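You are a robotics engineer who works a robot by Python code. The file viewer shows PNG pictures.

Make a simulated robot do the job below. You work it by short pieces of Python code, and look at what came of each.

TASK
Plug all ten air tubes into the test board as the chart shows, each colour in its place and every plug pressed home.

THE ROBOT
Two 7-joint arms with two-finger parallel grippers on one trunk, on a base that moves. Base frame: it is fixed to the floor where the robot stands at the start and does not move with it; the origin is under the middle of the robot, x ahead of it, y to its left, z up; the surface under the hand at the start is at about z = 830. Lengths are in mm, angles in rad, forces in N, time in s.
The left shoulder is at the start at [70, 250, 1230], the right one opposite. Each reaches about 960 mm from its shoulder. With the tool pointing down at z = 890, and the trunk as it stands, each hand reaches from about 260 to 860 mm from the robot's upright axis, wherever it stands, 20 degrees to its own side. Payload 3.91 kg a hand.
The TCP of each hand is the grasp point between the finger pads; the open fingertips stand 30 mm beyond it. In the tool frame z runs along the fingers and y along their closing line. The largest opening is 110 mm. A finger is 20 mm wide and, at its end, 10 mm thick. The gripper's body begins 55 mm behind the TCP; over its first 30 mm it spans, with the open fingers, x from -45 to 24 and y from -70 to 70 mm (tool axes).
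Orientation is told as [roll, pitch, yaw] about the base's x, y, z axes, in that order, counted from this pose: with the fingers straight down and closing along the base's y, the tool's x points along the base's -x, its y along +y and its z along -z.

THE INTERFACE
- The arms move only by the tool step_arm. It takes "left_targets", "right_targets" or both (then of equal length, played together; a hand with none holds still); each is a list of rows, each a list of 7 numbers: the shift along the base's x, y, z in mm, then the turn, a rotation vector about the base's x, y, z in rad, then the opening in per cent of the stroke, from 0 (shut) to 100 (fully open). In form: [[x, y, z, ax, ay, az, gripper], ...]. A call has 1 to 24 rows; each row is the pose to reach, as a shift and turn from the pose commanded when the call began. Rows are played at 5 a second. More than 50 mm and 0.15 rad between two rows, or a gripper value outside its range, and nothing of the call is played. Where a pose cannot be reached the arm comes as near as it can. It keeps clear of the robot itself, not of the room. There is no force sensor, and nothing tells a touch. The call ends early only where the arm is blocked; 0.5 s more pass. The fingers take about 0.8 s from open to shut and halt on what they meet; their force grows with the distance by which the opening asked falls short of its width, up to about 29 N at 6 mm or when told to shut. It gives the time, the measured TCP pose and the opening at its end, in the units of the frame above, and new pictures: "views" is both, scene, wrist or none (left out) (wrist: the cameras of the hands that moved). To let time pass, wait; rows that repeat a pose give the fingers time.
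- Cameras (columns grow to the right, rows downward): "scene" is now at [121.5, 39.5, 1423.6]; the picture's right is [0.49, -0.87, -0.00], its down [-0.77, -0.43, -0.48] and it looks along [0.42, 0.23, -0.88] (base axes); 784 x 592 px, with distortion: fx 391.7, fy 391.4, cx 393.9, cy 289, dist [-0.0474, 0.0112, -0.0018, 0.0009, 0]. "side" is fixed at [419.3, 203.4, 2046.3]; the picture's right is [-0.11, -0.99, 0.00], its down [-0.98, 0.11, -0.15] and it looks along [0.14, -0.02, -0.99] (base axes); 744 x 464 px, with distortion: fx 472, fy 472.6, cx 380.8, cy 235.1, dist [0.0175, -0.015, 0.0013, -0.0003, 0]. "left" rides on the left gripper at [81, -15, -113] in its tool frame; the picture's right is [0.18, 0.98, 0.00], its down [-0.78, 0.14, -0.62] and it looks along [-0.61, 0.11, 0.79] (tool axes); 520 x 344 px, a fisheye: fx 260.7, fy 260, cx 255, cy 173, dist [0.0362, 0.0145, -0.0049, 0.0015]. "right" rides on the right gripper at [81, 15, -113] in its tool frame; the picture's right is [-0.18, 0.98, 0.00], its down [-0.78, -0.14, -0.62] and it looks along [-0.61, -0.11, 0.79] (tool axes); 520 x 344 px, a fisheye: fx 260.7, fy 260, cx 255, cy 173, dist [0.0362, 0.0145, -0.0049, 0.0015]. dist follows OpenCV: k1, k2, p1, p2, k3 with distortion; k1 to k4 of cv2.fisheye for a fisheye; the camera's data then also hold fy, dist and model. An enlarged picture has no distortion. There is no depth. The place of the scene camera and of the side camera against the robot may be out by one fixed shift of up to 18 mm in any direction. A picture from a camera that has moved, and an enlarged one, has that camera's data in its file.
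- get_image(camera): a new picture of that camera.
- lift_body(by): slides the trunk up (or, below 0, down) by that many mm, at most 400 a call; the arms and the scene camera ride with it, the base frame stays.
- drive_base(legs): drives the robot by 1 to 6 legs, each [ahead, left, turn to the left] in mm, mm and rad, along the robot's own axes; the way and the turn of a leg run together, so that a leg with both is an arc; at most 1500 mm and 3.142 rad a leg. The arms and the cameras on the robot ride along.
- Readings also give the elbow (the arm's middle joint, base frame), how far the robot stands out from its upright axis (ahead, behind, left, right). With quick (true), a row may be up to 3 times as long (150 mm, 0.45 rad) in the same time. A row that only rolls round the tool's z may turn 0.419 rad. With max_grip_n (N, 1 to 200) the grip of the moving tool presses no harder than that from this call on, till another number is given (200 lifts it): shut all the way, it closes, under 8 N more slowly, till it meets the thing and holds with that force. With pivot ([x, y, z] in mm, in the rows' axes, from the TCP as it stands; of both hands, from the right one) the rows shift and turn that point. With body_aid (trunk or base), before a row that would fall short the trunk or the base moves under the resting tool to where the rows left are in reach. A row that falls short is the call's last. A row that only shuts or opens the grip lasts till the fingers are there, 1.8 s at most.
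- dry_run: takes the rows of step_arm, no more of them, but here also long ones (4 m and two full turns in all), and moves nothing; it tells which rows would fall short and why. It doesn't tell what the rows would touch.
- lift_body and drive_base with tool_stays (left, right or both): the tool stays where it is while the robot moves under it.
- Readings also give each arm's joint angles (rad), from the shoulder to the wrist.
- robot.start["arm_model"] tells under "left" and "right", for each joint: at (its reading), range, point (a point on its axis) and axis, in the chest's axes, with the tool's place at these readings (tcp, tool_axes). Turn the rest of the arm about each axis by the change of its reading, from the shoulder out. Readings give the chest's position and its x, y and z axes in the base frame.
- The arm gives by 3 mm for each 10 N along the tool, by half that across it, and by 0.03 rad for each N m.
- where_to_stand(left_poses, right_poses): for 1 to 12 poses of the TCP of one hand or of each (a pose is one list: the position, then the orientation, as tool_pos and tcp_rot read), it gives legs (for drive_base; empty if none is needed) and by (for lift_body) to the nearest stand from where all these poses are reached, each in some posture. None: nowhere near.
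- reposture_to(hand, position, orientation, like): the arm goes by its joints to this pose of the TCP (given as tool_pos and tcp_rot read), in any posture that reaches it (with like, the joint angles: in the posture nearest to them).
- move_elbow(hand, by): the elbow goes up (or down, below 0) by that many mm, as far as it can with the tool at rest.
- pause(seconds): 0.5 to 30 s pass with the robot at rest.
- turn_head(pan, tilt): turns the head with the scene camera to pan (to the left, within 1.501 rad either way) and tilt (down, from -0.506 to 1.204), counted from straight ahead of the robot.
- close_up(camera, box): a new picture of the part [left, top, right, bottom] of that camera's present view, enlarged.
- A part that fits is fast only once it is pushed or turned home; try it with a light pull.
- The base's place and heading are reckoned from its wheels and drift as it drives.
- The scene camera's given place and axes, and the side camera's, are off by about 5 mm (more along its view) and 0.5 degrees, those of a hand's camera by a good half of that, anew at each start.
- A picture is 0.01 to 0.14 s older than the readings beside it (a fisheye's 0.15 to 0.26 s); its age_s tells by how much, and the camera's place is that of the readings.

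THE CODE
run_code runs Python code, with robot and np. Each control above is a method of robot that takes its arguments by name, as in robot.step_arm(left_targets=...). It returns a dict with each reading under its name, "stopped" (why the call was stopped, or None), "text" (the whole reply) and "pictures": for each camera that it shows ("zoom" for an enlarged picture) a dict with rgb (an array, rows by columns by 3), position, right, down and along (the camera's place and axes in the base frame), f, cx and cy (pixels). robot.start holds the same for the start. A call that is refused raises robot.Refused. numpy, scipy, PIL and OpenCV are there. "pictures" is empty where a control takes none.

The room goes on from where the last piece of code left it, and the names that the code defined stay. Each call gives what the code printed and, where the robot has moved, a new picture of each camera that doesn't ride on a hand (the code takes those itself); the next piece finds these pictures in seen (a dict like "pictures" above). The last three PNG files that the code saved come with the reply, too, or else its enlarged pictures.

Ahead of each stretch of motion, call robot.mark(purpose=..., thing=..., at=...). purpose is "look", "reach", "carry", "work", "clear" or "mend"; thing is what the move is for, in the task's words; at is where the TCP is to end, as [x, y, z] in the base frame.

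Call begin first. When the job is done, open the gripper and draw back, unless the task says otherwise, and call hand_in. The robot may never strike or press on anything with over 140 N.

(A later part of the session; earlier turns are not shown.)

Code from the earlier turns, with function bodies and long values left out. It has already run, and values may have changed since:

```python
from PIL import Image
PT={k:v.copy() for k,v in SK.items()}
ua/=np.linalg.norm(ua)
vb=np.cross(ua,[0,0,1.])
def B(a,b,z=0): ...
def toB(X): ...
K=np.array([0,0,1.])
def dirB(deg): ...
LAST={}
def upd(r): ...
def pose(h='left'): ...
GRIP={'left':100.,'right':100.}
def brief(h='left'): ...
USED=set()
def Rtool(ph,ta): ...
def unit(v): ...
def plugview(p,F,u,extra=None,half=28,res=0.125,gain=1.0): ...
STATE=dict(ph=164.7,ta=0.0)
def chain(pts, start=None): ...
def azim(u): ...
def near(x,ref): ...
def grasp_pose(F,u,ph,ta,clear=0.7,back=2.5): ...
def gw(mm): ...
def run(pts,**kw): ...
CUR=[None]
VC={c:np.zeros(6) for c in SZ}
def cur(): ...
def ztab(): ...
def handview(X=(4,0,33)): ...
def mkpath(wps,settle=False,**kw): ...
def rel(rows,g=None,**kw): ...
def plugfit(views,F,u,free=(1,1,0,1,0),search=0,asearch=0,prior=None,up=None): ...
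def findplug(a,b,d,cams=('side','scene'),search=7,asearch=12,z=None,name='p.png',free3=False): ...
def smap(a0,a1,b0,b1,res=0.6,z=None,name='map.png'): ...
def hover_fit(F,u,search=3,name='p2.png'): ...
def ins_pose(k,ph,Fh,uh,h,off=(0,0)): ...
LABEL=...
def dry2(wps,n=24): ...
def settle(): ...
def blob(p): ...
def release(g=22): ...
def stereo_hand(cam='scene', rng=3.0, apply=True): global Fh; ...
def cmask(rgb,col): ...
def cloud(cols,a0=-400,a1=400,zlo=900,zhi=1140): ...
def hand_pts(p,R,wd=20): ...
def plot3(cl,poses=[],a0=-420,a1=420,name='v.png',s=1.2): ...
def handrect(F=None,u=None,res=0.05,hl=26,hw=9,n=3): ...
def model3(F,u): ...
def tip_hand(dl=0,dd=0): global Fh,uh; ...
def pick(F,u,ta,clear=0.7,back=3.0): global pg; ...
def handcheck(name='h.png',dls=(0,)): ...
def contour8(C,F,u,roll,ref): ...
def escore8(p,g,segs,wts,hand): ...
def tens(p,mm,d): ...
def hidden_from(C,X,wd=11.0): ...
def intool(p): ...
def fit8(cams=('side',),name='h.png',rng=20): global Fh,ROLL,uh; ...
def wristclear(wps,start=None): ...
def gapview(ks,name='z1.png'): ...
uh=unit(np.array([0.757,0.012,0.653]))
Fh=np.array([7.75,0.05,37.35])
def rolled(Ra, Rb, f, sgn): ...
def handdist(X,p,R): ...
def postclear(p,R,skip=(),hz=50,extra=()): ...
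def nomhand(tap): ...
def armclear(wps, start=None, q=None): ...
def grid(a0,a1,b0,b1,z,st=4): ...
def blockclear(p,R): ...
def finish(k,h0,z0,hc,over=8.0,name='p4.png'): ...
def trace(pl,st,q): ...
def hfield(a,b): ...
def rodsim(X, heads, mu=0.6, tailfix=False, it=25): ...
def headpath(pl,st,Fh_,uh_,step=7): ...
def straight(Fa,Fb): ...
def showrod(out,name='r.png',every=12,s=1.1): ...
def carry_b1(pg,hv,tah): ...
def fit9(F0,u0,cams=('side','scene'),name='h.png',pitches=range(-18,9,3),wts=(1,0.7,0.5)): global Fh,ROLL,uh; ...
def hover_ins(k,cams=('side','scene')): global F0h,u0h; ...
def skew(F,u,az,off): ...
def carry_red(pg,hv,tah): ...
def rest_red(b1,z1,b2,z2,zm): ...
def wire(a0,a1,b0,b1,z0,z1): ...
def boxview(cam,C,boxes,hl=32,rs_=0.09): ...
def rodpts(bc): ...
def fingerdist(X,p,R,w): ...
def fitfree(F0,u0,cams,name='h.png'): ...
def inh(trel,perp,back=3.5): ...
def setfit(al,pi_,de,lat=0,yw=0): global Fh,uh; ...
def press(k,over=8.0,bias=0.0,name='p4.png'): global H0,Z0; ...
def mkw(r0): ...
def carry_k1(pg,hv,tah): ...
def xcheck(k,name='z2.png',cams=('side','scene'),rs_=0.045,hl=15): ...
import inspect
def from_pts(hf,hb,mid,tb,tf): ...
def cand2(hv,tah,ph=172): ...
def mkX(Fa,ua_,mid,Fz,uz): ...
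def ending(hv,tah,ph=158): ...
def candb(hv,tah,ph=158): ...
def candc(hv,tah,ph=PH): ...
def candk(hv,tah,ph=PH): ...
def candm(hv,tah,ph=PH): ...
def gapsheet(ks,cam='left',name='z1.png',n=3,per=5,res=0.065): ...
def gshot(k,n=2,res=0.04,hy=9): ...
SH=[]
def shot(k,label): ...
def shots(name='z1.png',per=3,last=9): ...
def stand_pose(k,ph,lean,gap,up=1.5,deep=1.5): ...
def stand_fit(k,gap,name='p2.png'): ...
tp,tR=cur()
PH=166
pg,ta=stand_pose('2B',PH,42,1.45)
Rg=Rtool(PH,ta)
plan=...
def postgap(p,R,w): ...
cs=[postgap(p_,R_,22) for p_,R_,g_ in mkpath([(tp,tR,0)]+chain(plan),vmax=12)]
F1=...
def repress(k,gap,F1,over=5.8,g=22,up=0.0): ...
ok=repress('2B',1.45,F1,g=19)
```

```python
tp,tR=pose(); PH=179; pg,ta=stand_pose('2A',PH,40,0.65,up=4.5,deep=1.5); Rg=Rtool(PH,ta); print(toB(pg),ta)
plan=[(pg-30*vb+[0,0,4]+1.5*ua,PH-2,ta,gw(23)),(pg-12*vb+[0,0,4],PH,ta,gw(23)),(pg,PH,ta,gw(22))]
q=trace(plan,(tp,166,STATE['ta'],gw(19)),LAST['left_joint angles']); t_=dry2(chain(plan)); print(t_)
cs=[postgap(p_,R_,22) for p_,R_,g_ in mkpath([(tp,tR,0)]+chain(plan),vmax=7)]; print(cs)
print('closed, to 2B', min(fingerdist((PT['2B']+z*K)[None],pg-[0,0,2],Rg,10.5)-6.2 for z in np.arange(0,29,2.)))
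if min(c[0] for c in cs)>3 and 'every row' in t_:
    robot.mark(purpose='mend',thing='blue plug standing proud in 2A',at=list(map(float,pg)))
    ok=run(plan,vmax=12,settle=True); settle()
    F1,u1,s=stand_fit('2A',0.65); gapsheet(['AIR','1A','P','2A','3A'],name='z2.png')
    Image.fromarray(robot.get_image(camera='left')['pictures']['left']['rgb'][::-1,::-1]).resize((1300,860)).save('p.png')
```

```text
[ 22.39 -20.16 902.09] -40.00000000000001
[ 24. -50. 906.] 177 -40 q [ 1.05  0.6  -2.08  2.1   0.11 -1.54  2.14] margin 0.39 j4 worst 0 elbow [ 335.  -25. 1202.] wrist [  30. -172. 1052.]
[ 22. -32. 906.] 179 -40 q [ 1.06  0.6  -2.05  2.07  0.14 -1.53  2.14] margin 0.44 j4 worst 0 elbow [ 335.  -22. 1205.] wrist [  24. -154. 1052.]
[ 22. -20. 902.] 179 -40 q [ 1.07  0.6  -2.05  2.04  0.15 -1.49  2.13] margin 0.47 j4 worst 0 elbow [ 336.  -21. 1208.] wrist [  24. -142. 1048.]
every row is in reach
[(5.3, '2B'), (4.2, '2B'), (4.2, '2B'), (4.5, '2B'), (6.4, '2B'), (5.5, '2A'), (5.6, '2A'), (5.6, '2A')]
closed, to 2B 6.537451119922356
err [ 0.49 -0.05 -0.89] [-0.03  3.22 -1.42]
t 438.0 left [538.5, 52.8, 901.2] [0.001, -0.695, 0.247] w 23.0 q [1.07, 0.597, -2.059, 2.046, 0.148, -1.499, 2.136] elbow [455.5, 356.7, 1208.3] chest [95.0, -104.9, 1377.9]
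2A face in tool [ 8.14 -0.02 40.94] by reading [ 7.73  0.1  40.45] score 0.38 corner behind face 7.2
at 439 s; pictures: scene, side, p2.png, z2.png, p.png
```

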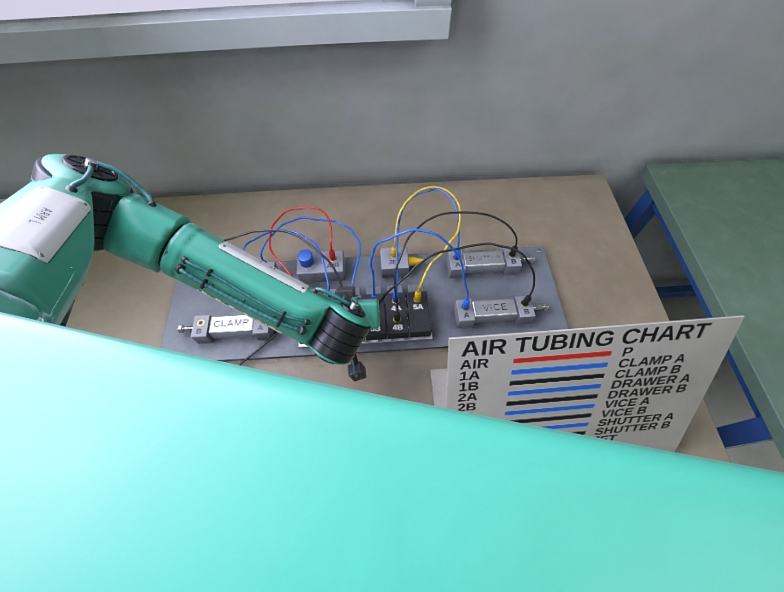

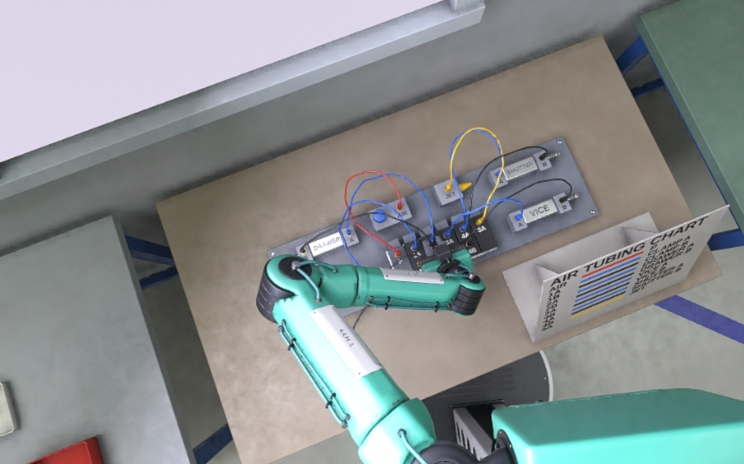

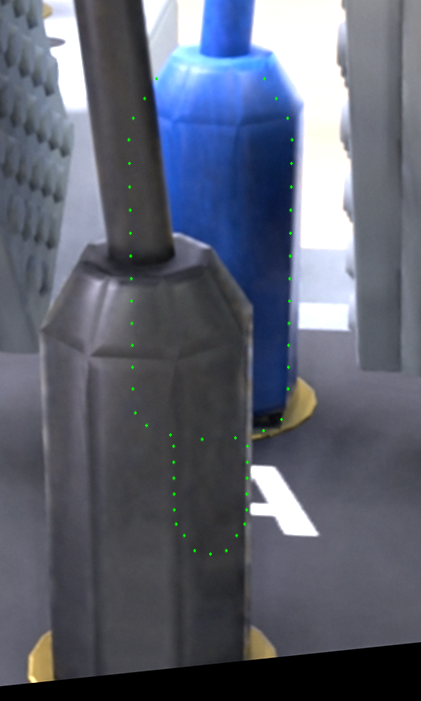

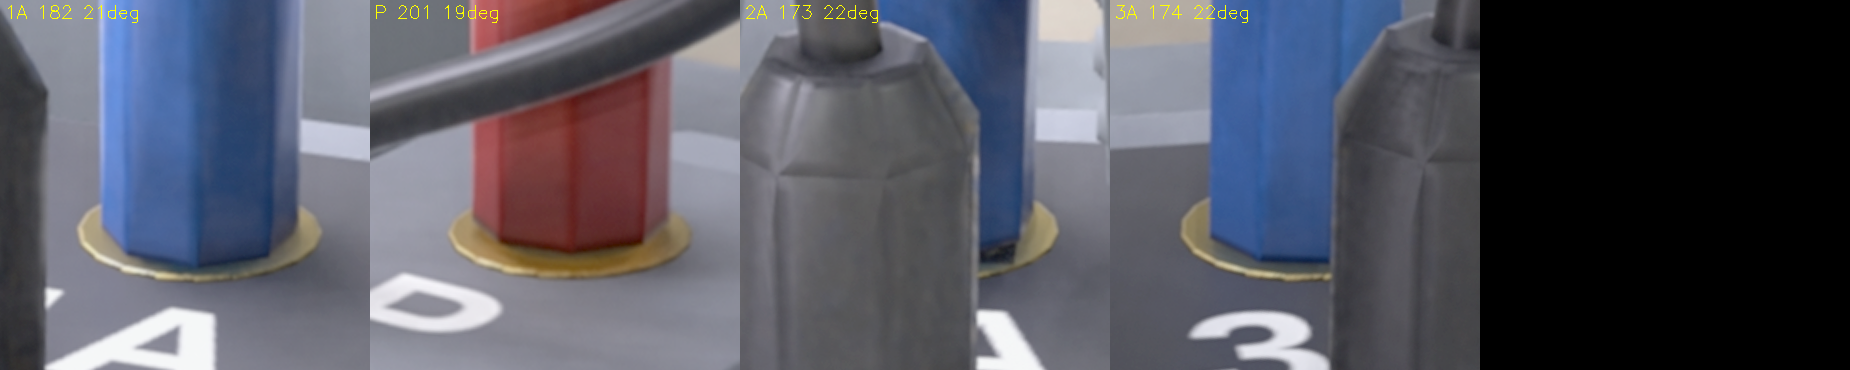

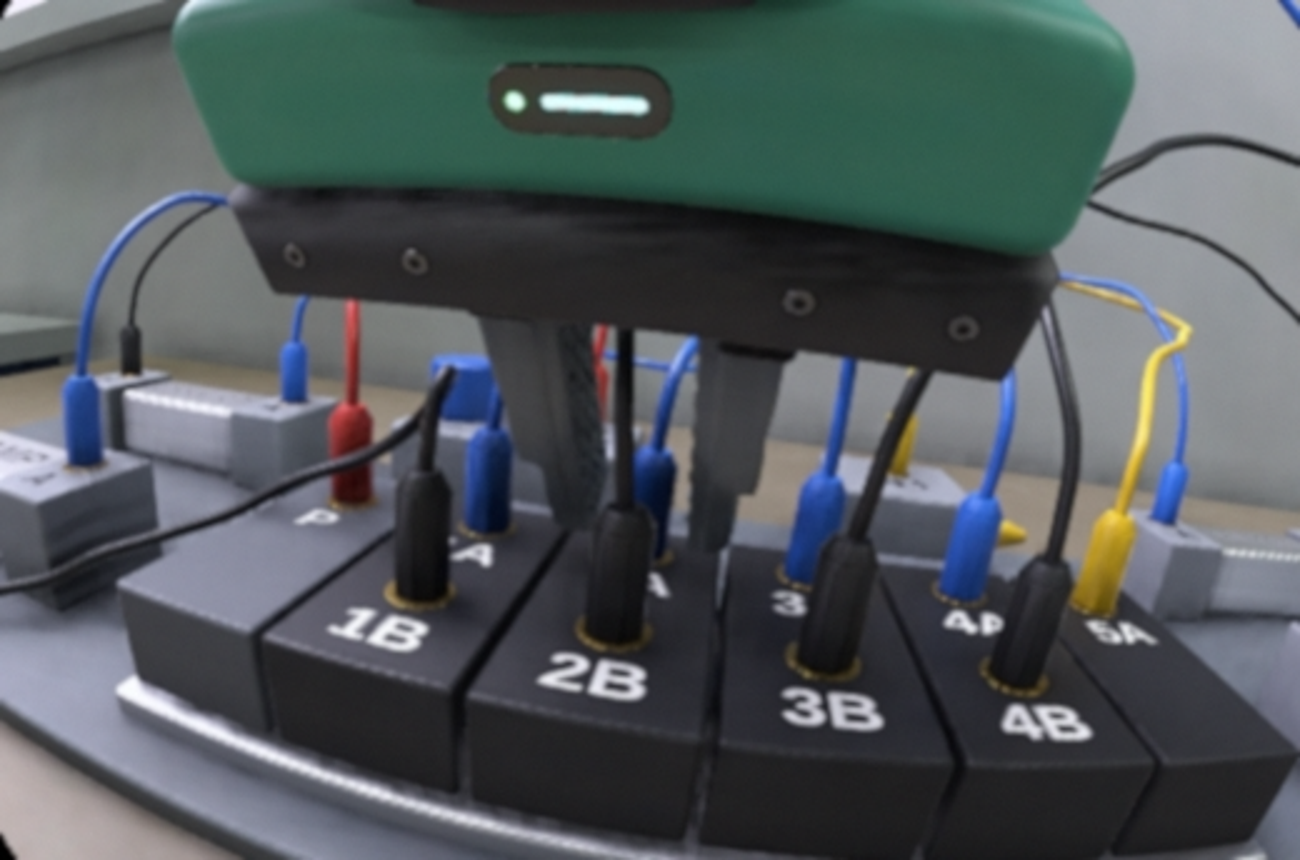

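```python
F1=np.array([7.,-1.0,39.5]); ok=repress('2A',0.65,F1,g=22); print(ok)
gapsheet(['AIR','2B','2A','1A','1B'],name='z2.png')
```

```text
t 439.2 left [537.9, 52.9, 900.9] [0.003, -0.696, 0.255] w 11.6 q [1.066, 0.592, -2.056, 2.044, 0.155, -1.51, 2.14] elbow [456.1, 353.6, 1207.4] chest [95.0, -104.8, 1377.9]
t 440.1 left [537.2, 51.4, 901.3] [0.005, -0.707, 0.255] w 11.6 q [1.072, 0.583, -2.068, 2.037, 0.148, -1.513, 2.152] elbow [459.0, 349.9, 1206.9] chest [92.6, -105.1, 1379.3]
t 440.7 left [537.6, 51.6, 901.5] [0.004, -0.698, 0.253] w 11.6 q [1.073, 0.588, -2.065, 2.042, 0.157, -1.51, 2.147] elbow [459.1, 353.3, 1209.4] chest [93.5, -104.7, 1379.4]
t 441.5 left [538.0, 51.9, 900.4] [0.006, -0.695, 0.244] w 21.9 q [1.075, 0.59, -2.066, 2.042, 0.155, -1.501, 2.14] elbow [456.3, 355.9, 1208.3] chest [93.8, -104.8, 1379.7]
True
at 442 s; pictures: scene, side, z1.png, z2.png
```

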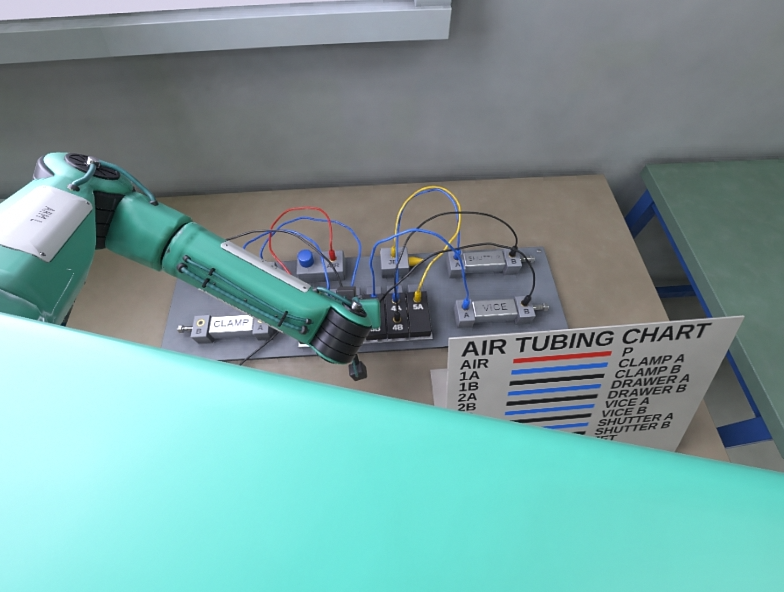

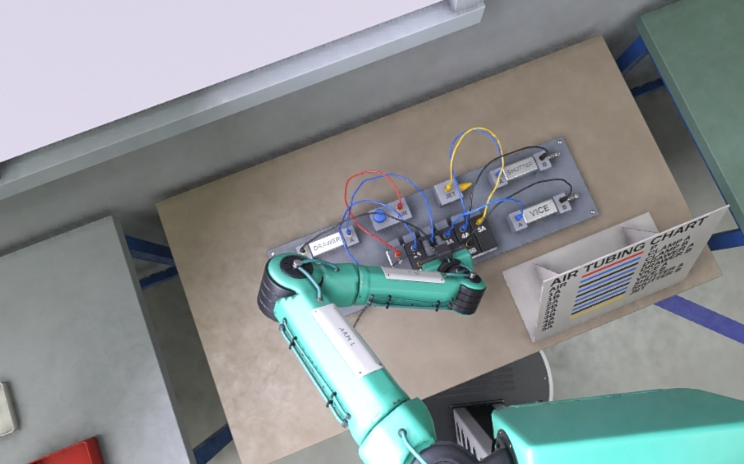

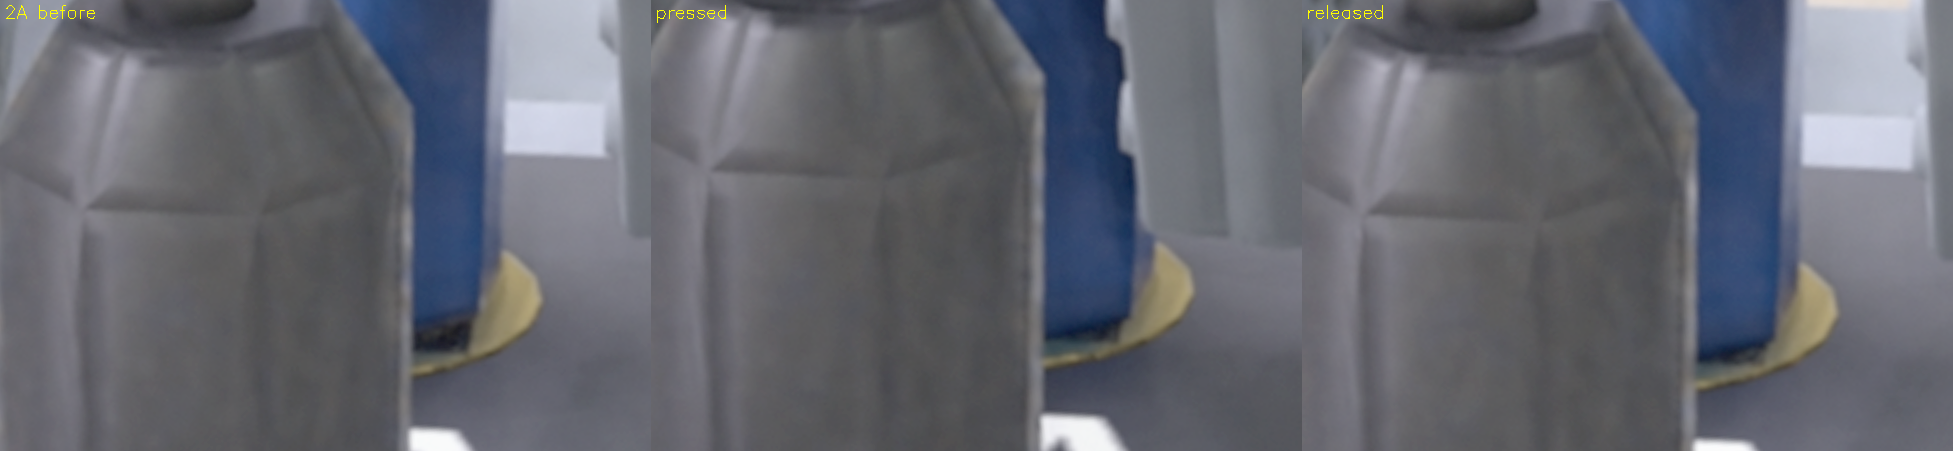

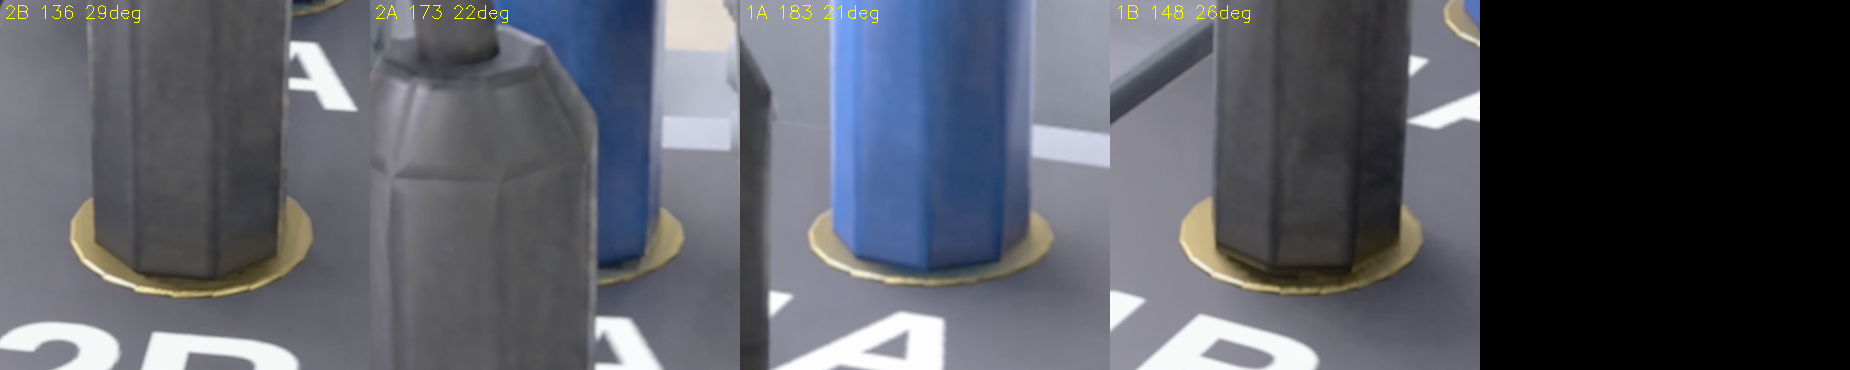

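```python
smap(100,560,-380,0,0.45,name='p.png')
gapsheet(['VIB','SHB','VIA','SHA','AIR','JET','5A','4B','4A','CLA'],cam='scene',name='z2.png',n=6)
```

```text
at 442 s; pictures: p.png, z2.png
```

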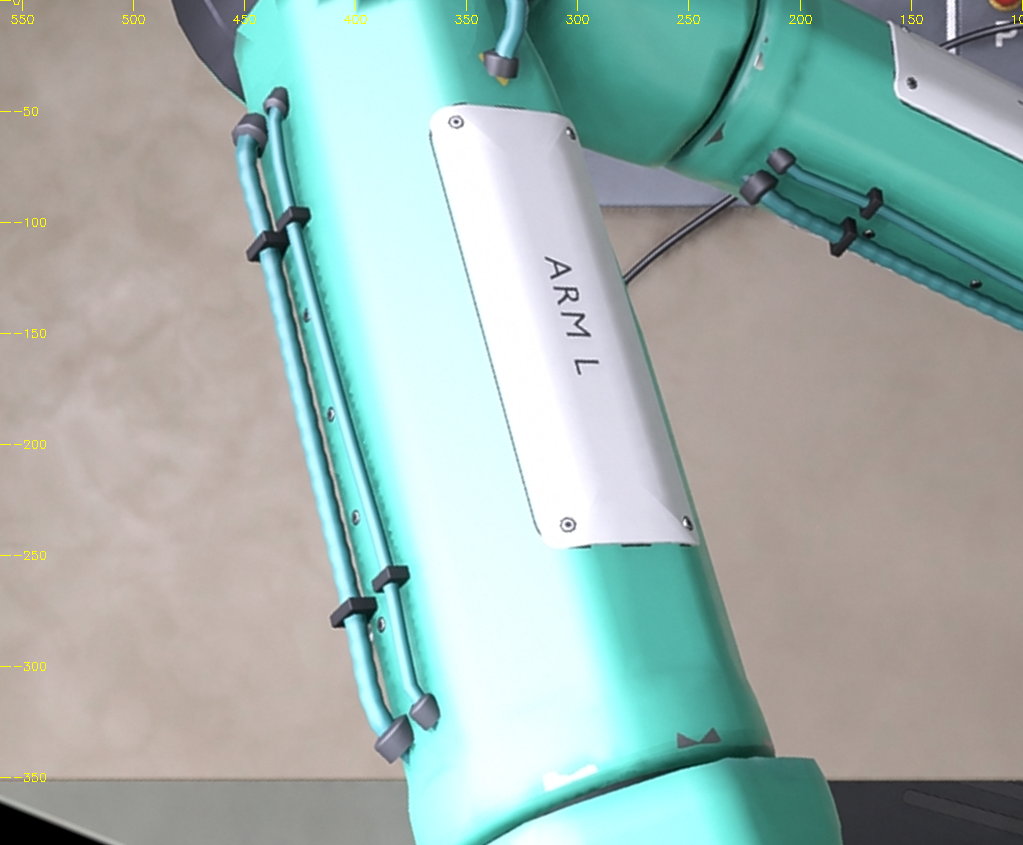

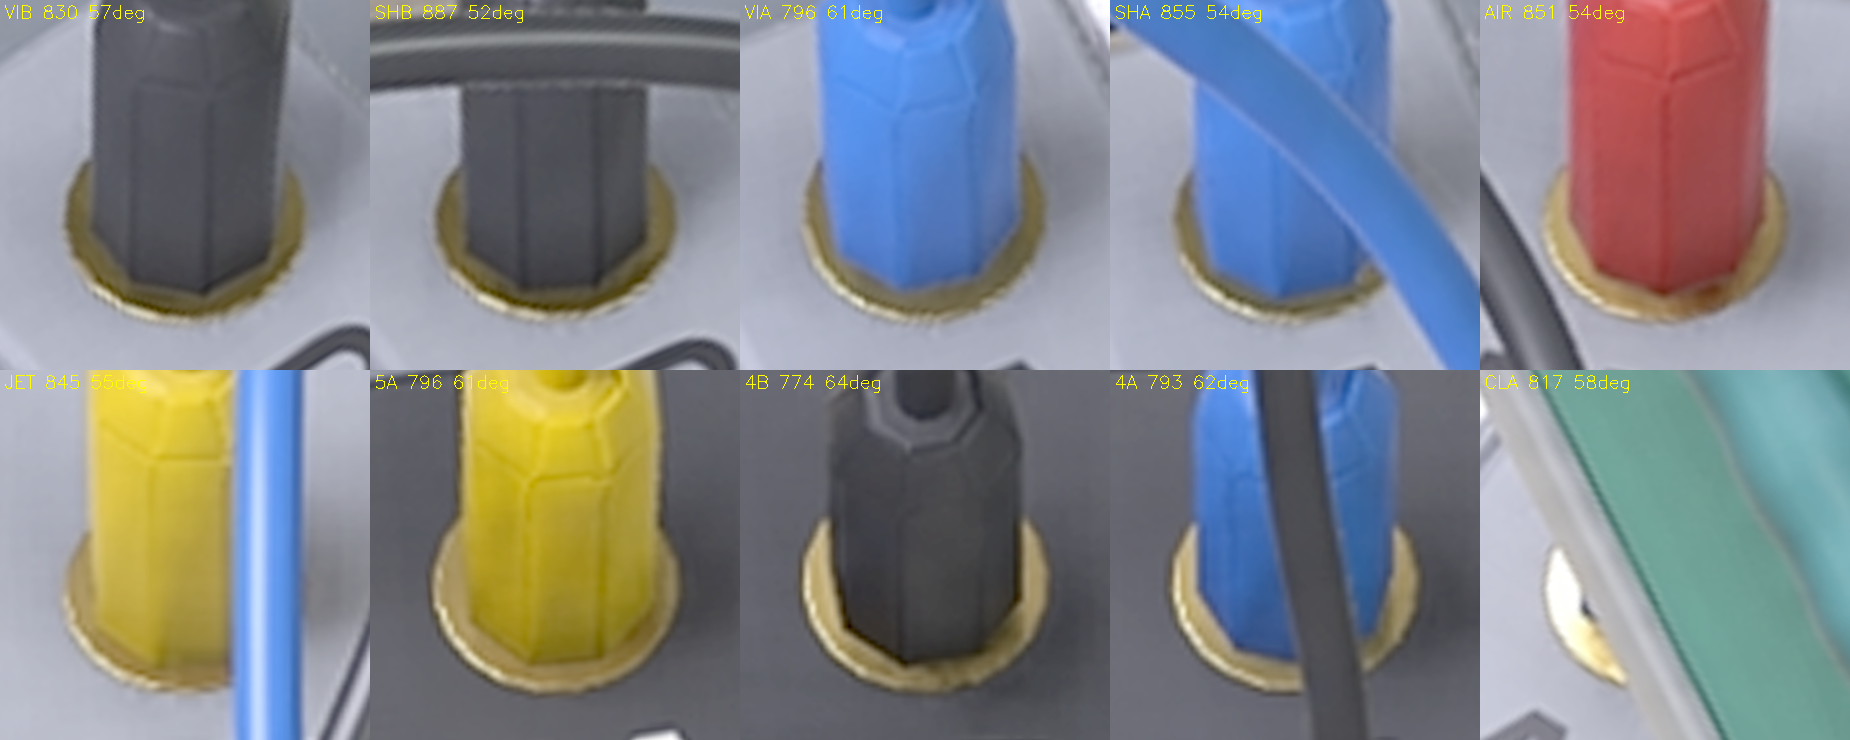

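```python
F=B(372,-266,ztab()+6); u=dirB(166); TA=52; ph=166
tp,tR=pose(); pg=grasp_pose(F,u,ph,TA,-0.3,3.0)
plan=[(tp-24*vb+[0,0,8],179,-40,gw(23)),(tp-66*vb+[0,0,20],179,-38,gw(24)),(B(120,-118,925),175,-14,gw(28)),(B(245,-182,918),170,26,gw(32)),(pg+[0,0,58]-16*ua,ph,TA-3,gw(36)),(pg+[0,0,30],ph,TA,gw(36))]
q=trace(plan+[(pg,ph,TA,30)],(tp,179,STATE['ta'],gw(22)),LAST['left_joint angles']); t_=dry2(chain(plan+[(pg,ph,TA,30)])); print(t_)
cs=[postgap(p_,R_,22) for p_,R_,g_ in mkpath([(tp,tR,0)]+chain(plan),vmax=10)[:16]]; print(cs)
if min(c[0] for c in cs)>3 and 'every row' in t_:
    robot.mark(purpose='reach',thing='free plug of the black tube from 1B',at=list(map(float,pg)))
    ok=run(plan,settle=True)
    if ok: F2,u2,s=hover_fit(F,u,search=10)
    Image.fromarray(robot.get_image(camera='left')['pictures']['left']['rgb']).resize((1040,688)).save('p.png')
```

```text
[ 21. -44. 909.] 179 -40 q [ 1.06  0.58 -2.07  2.09  0.14 -1.55  2.16] margin 0.43 j4 worst 0 elbow [ 329.  -22. 1205.] wrist [  23. -166. 1054.]
[ 21. -86. 921.] 179 -38 q [ 1.03  0.56 -2.08  2.17  0.15 -1.64  2.19] margin 0.34 j4 worst 0 elbow [ 323.  -26. 1195.] wrist [  23. -203. 1070.]
[ 120. -118.  925.] 175 -14 q [ 1.15  0.91 -2.13  2.32  0.47 -1.25  1.94] margin 0.20 j4 worst 0 elbow [ 441.  -56. 1267.] wrist [ 124. -164. 1109.]
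[ 245. -182.  918.] 170 26 q [ 1.2   1.2  -2.15  2.18  1.32 -1.11  1.1 ] margin 0.20 j4 worst 0 elbow [ 524. -124. 1313.] wrist [ 231. -100. 1089.]
[ 348. -234.  905.] 166 49 q [ 1.07  1.28 -2.15  1.99  1.58 -1.3   0.69] margin 0.36 j4 worst 0 elbow [ 546. -157. 1311.] wrist [ 313.  -95. 1029.]
[ 364. -234.  877.] 166 52 q [ 1.01  1.23 -2.14  1.88  1.62 -1.29  0.61] margin 0.42 j3 worst 0 elbow [ 536. -148. 1294.] wrist [328. -89. 994.]
[ 364. -234.  847.] 166 52 q [ 0.95  1.17 -2.13  1.79  1.63 -1.25  0.59] margin 0.43 j3 worst 0 elbow [ 524. -138. 1274.] wrist [328. -89. 964.]
every row is in reach
[(4.4, '2A'), (6.0, '2B'), (4.8, '2B'), (4.7, '2B'), (4.5, '2B'), (7.5, '2B'), (13.4, '2B'), (16.8, '2B'), (20.2, '2B'), (22.5, '1B'), (26.2, '1B'), (31.0, '1B'), (35.0, '1B'), (38.8, '1B'), (43.4, '1B'), (48.9, '1B')]
err [-0.45  1.2  -0.7 ] [ 4.36 -1.45  6.32]
t 445.6 left [241.1, 327.3, 875.9] [0.007, 0.906, 0.034] w 35.9 q [1.04, 1.243, -2.18, 1.894, 1.623, -1.279, 0.627] elbow [284.0, 518.7, 1294.0] chest [94.6, -104.7, 1376.9]
left rings [] rms 0.00 visual-reading [0.19 0.18 0.36] [ 1.19 -0.49  2.35]
hand cam plug [ 382.06 -275.66  826.55] dir 152.5 score 0.42 moved [-11.97   7.16   0.  ]
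at 446 s; pictures: scene, side, p2.png, p.png
```

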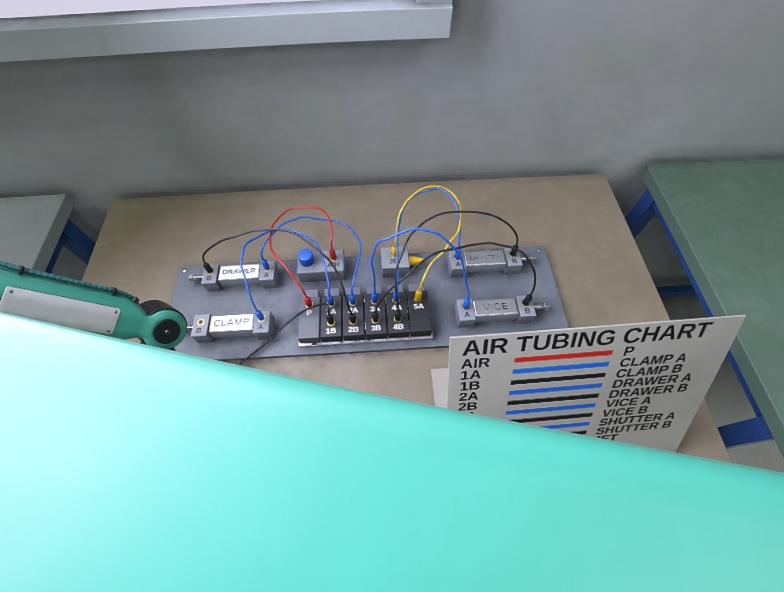

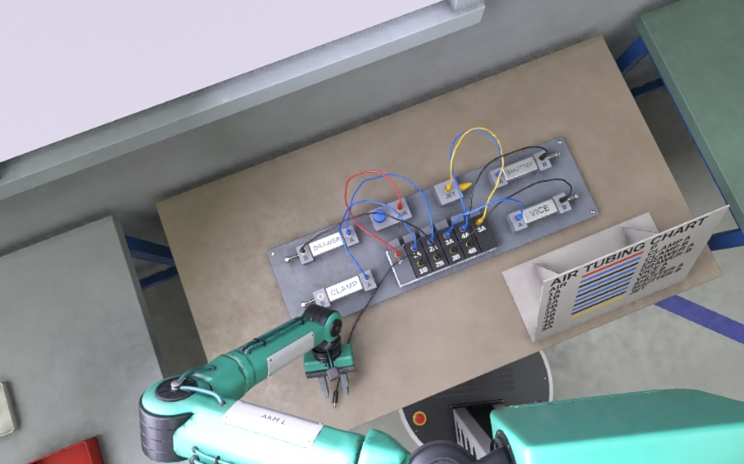

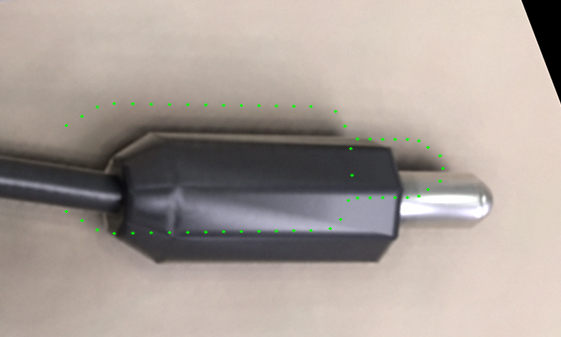

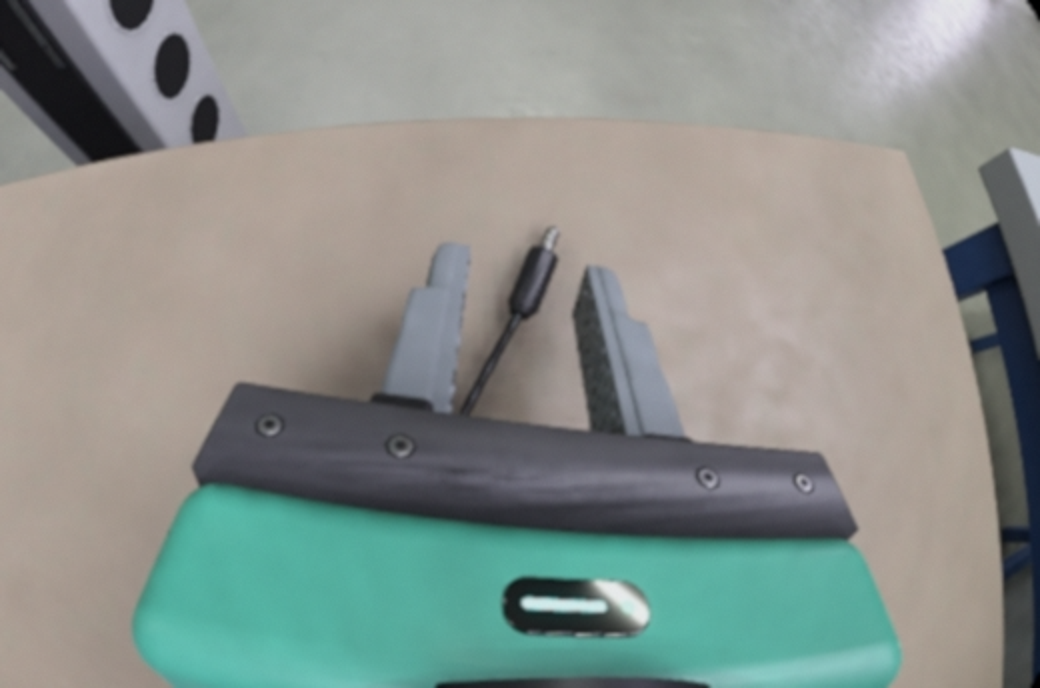

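```python
Fs,us=findplug(381.5,-281.5,152,cams=('side',))
F2,u2,s=hover_fit(Fs,us,search=4)
X0=from_pts(toB(F2),toB(F2-28*u2),[(330,-190,822.5),(280,-128,828),(228,-86,845),(170,-50,878),(120,-25,912),(85,-22,930),(68,-36,916)],(66,-42,892.5),(66,-42,864.5))
X0=rodsim(X0,[(X0[0],X0[1])]*8,tailfix=True)[-1]
Fn,un=nomhand(52); phg=near(azim(u2),166); pgk=grasp_pose(F2,u2,phg,52,-0.3,3.0); st=(pgk,phg,52,0)
PH=168; hv,tah=ins_pose('CLB',PH,Fn,un,17); print(toB(hv),postclear(hv-[0,0,17],Rtool(PH,tah)))
def candz(hv,tah,ph=PH): return [(B(368,-242,890),155,36,0),(B(372,-200,925),162,6,0),(B(352,-115,935),166,-24,0),(hv+[0,0,16]-12*vb+3*ua,ph,tah,0),(hv,ph,tah,0)]
cand=candz(hv,tah); out=rodsim(X0,headpath(cand,st,Fn,un),tailfix=True); showrod(out,every=5)
q=trace(cand,st,LAST['left_joint angles']); print('span',np.linalg.norm(X0[1]-X0[-2]),max(np.linalg.norm(X[1]-X[-2]) for X in out))
```

```text
plug [ 388.27 -278.38  826.55] above table 6.0 dir 152.3 pitch 0.0 score 0.66
left rings [] rms 0.00 visual-reading [0.19 0.18 0.36] [ 1.19 -0.49  2.35]
hand cam plug [ 387.42 -279.06  826.55] dir 151.2 score 0.66 moved [-0.43 -1.    0.  ]
length 458.1249292733724
[330.48 -46.64 916.3 ] [(89, 'CLA', 0), (106, 'DRB', 2), (149, 'DRA', 2)]
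tail face [ 66. -42. 864.] dir 0 back z 892
[ 368. -242.  890.] 155 36 q [ 1.    1.37 -2.13  2.11  1.23 -1.21  0.68] margin 0.36 j3 worst 0 elbow [ 565. -187. 1319.] wrist [ 321. -141. 1044.]
[ 372. -200.  925.] 162 6 q [ 1.02  1.67 -2.1   2.29  0.84 -0.87  0.84] margin 0.22 j4 worst 0 elbow [ 601. -280. 1383.] wrist [ 366. -181. 1114.]
[ 352. -115.  935.] 166 -24 q [ 1.06  1.68 -2.17  2.28  0.08 -0.63  1.46] margin 0.21 j4 worst 0 elbow [ 602. -284. 1382.] wrist [ 371. -190. 1109.]
[333. -59. 932.] 168 -38 q [ 1.02  1.57 -2.15  2.22 -0.34 -0.71  1.89] margin 0.24 j4 worst 0 elbow [ 592. -246. 1360.] wrist [ 358. -173. 1082.]
[330. -47. 916.] 168 -38 q [ 1.    1.51 -2.14  2.16 -0.34 -0.71  1.92] margin 0.32 j4 worst 0 elbow [ 586. -228. 1348.] wrist [ 355. -161. 1066.]
span 379.91965649604947 377.3602626507975
at 446 s; pictures: p.png, p2.png, r.png
```

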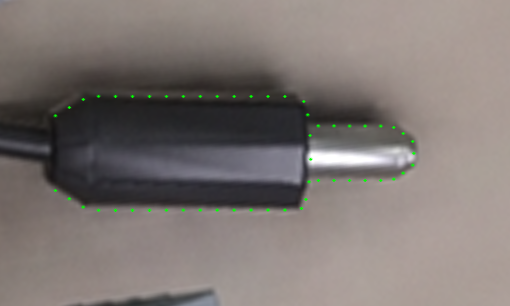

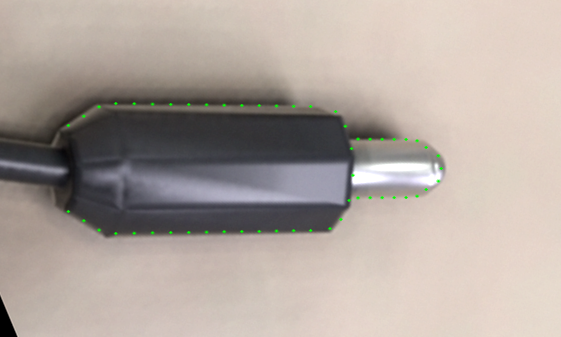

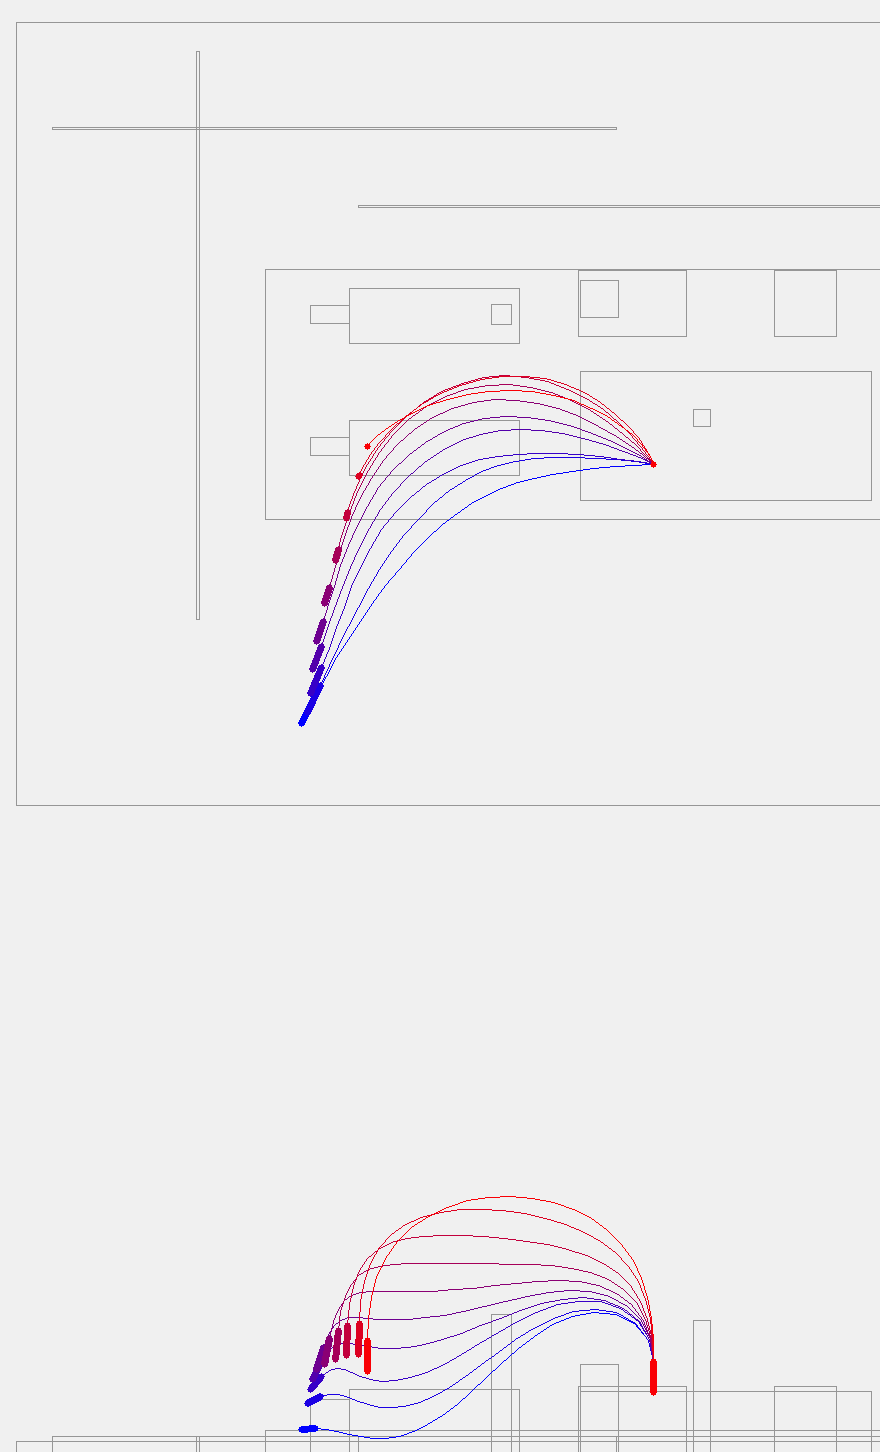

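```python
def candz(hv,tah,ph=PH): return [(B(366,-242,892),155,32,0),(B(364,-198,932),162,-2,0),(B(348,-115,938),166,-27,0),(hv+[0,0,16]-12*vb+3*ua,ph,tah,0),(hv,ph,tah,0)]
t_=dry2(chain([(pgk,phg,52,30)]+candz(hv,tah))); print(t_)
if 'every row' in t_:
    ok=pick(F2,u2,52,clear=-0.3,back=3.0); print(ok,Fh,uh)
    if ok:
        hv,tah=ins_pose('CLB',PH,Fh,uh,17); plan=candz(hv,tah)
        robot.mark(purpose='carry',thing='black plug to CLAMP B',at=list(map(float,hv)))
        ok=run(plan,vmax=26)
        if ok: settle(); hover_ins('CLB'); xcheck('CLB')
        smap(-100,560,-260,300,0.6,name='p.png')
```

```text
every row is in reach
err [ 1.5  -0.16  1.7 ] [1.16 2.22 0.6 ]
t 446.8 left [225.5, 329.0, 848.3] [0.001, 0.91, -0.234] w 35.9 q [0.937, 1.143, -2.164, 1.883, 1.424, -1.326, 0.606] elbow [300.4, 505.4, 1263.4] chest [93.3, -103.1, 1377.1]
t 447.6 left [225.3, 328.6, 848.0] [0.001, 0.912, -0.233] w 11.6 q [0.937, 1.141, -2.164, 1.883, 1.424, -1.326, 0.607] elbow [303.2, 503.1, 1262.1] chest [93.2, -103.1, 1377.1]
in hand [ 3.58  0.   39.17] shift -1.03 score 0.50 corner behind face 3.3
True [ 3.58  0.   39.17] [0.61 0.   0.79]
err [-0.71  1.81 -1.06] [ 0.01 -0.2  -0.08]
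t 451.0 left [430.5, 344.9, 915.6] [0.0, -0.659, 0.057] w 11.6 q [1.047, 1.511, -2.19, 2.168, -0.351, -0.721, 1.929] elbow [188.2, 544.8, 1348.4] chest [92.9, -102.8, 1377.4]
left rings ['CLB'] rms 0.06 visual-reading [-0.7   0.23 -0.36] [-1.57 -0.89 -0.25]
-12 along -0.0 roll 32 hand 0.519 depth -0.5 [0.52 0.44] total 1.100
-9 along 0.0 roll 18 hand 0.526 depth -1.0 [0.53 0.48] total 1.126
-6 along -0.5 roll 18 hand 0.541 depth 0.0 [0.56 0.47] total 1.167
-3 along -0.1 roll 18 hand 0.582 depth 0.0 [0.6 0.5] total 1.251
0 along 0.1 roll 18 hand 0.553 depth 0.5 [0.61 0.49] total 1.223
3 along 0.3 roll 35 hand 0.504 depth 1.0 [0.59 0.47] total 1.154
6 along 0.3 roll 35 hand 0.479 depth 1.5 [0.61 0.47] total 1.138
[(np.float64(1.259), -1.9, 0.2), (np.float64(1.257), -2.2, 0.3), (np.float64(1.21), -4.1, -0.1)]
along -0.03 pitch -1.9 roll 18 lat -0.25 yaw 0.1 depth 0.16 corner behind face 3.0
tip-socket (a,b,z) [ 1.85 -1.73  3.55] face h 15.85 tilt [-34.92   0.05]
at 452 s; pictures: scene, side, h.png, z2.png, p.png
```

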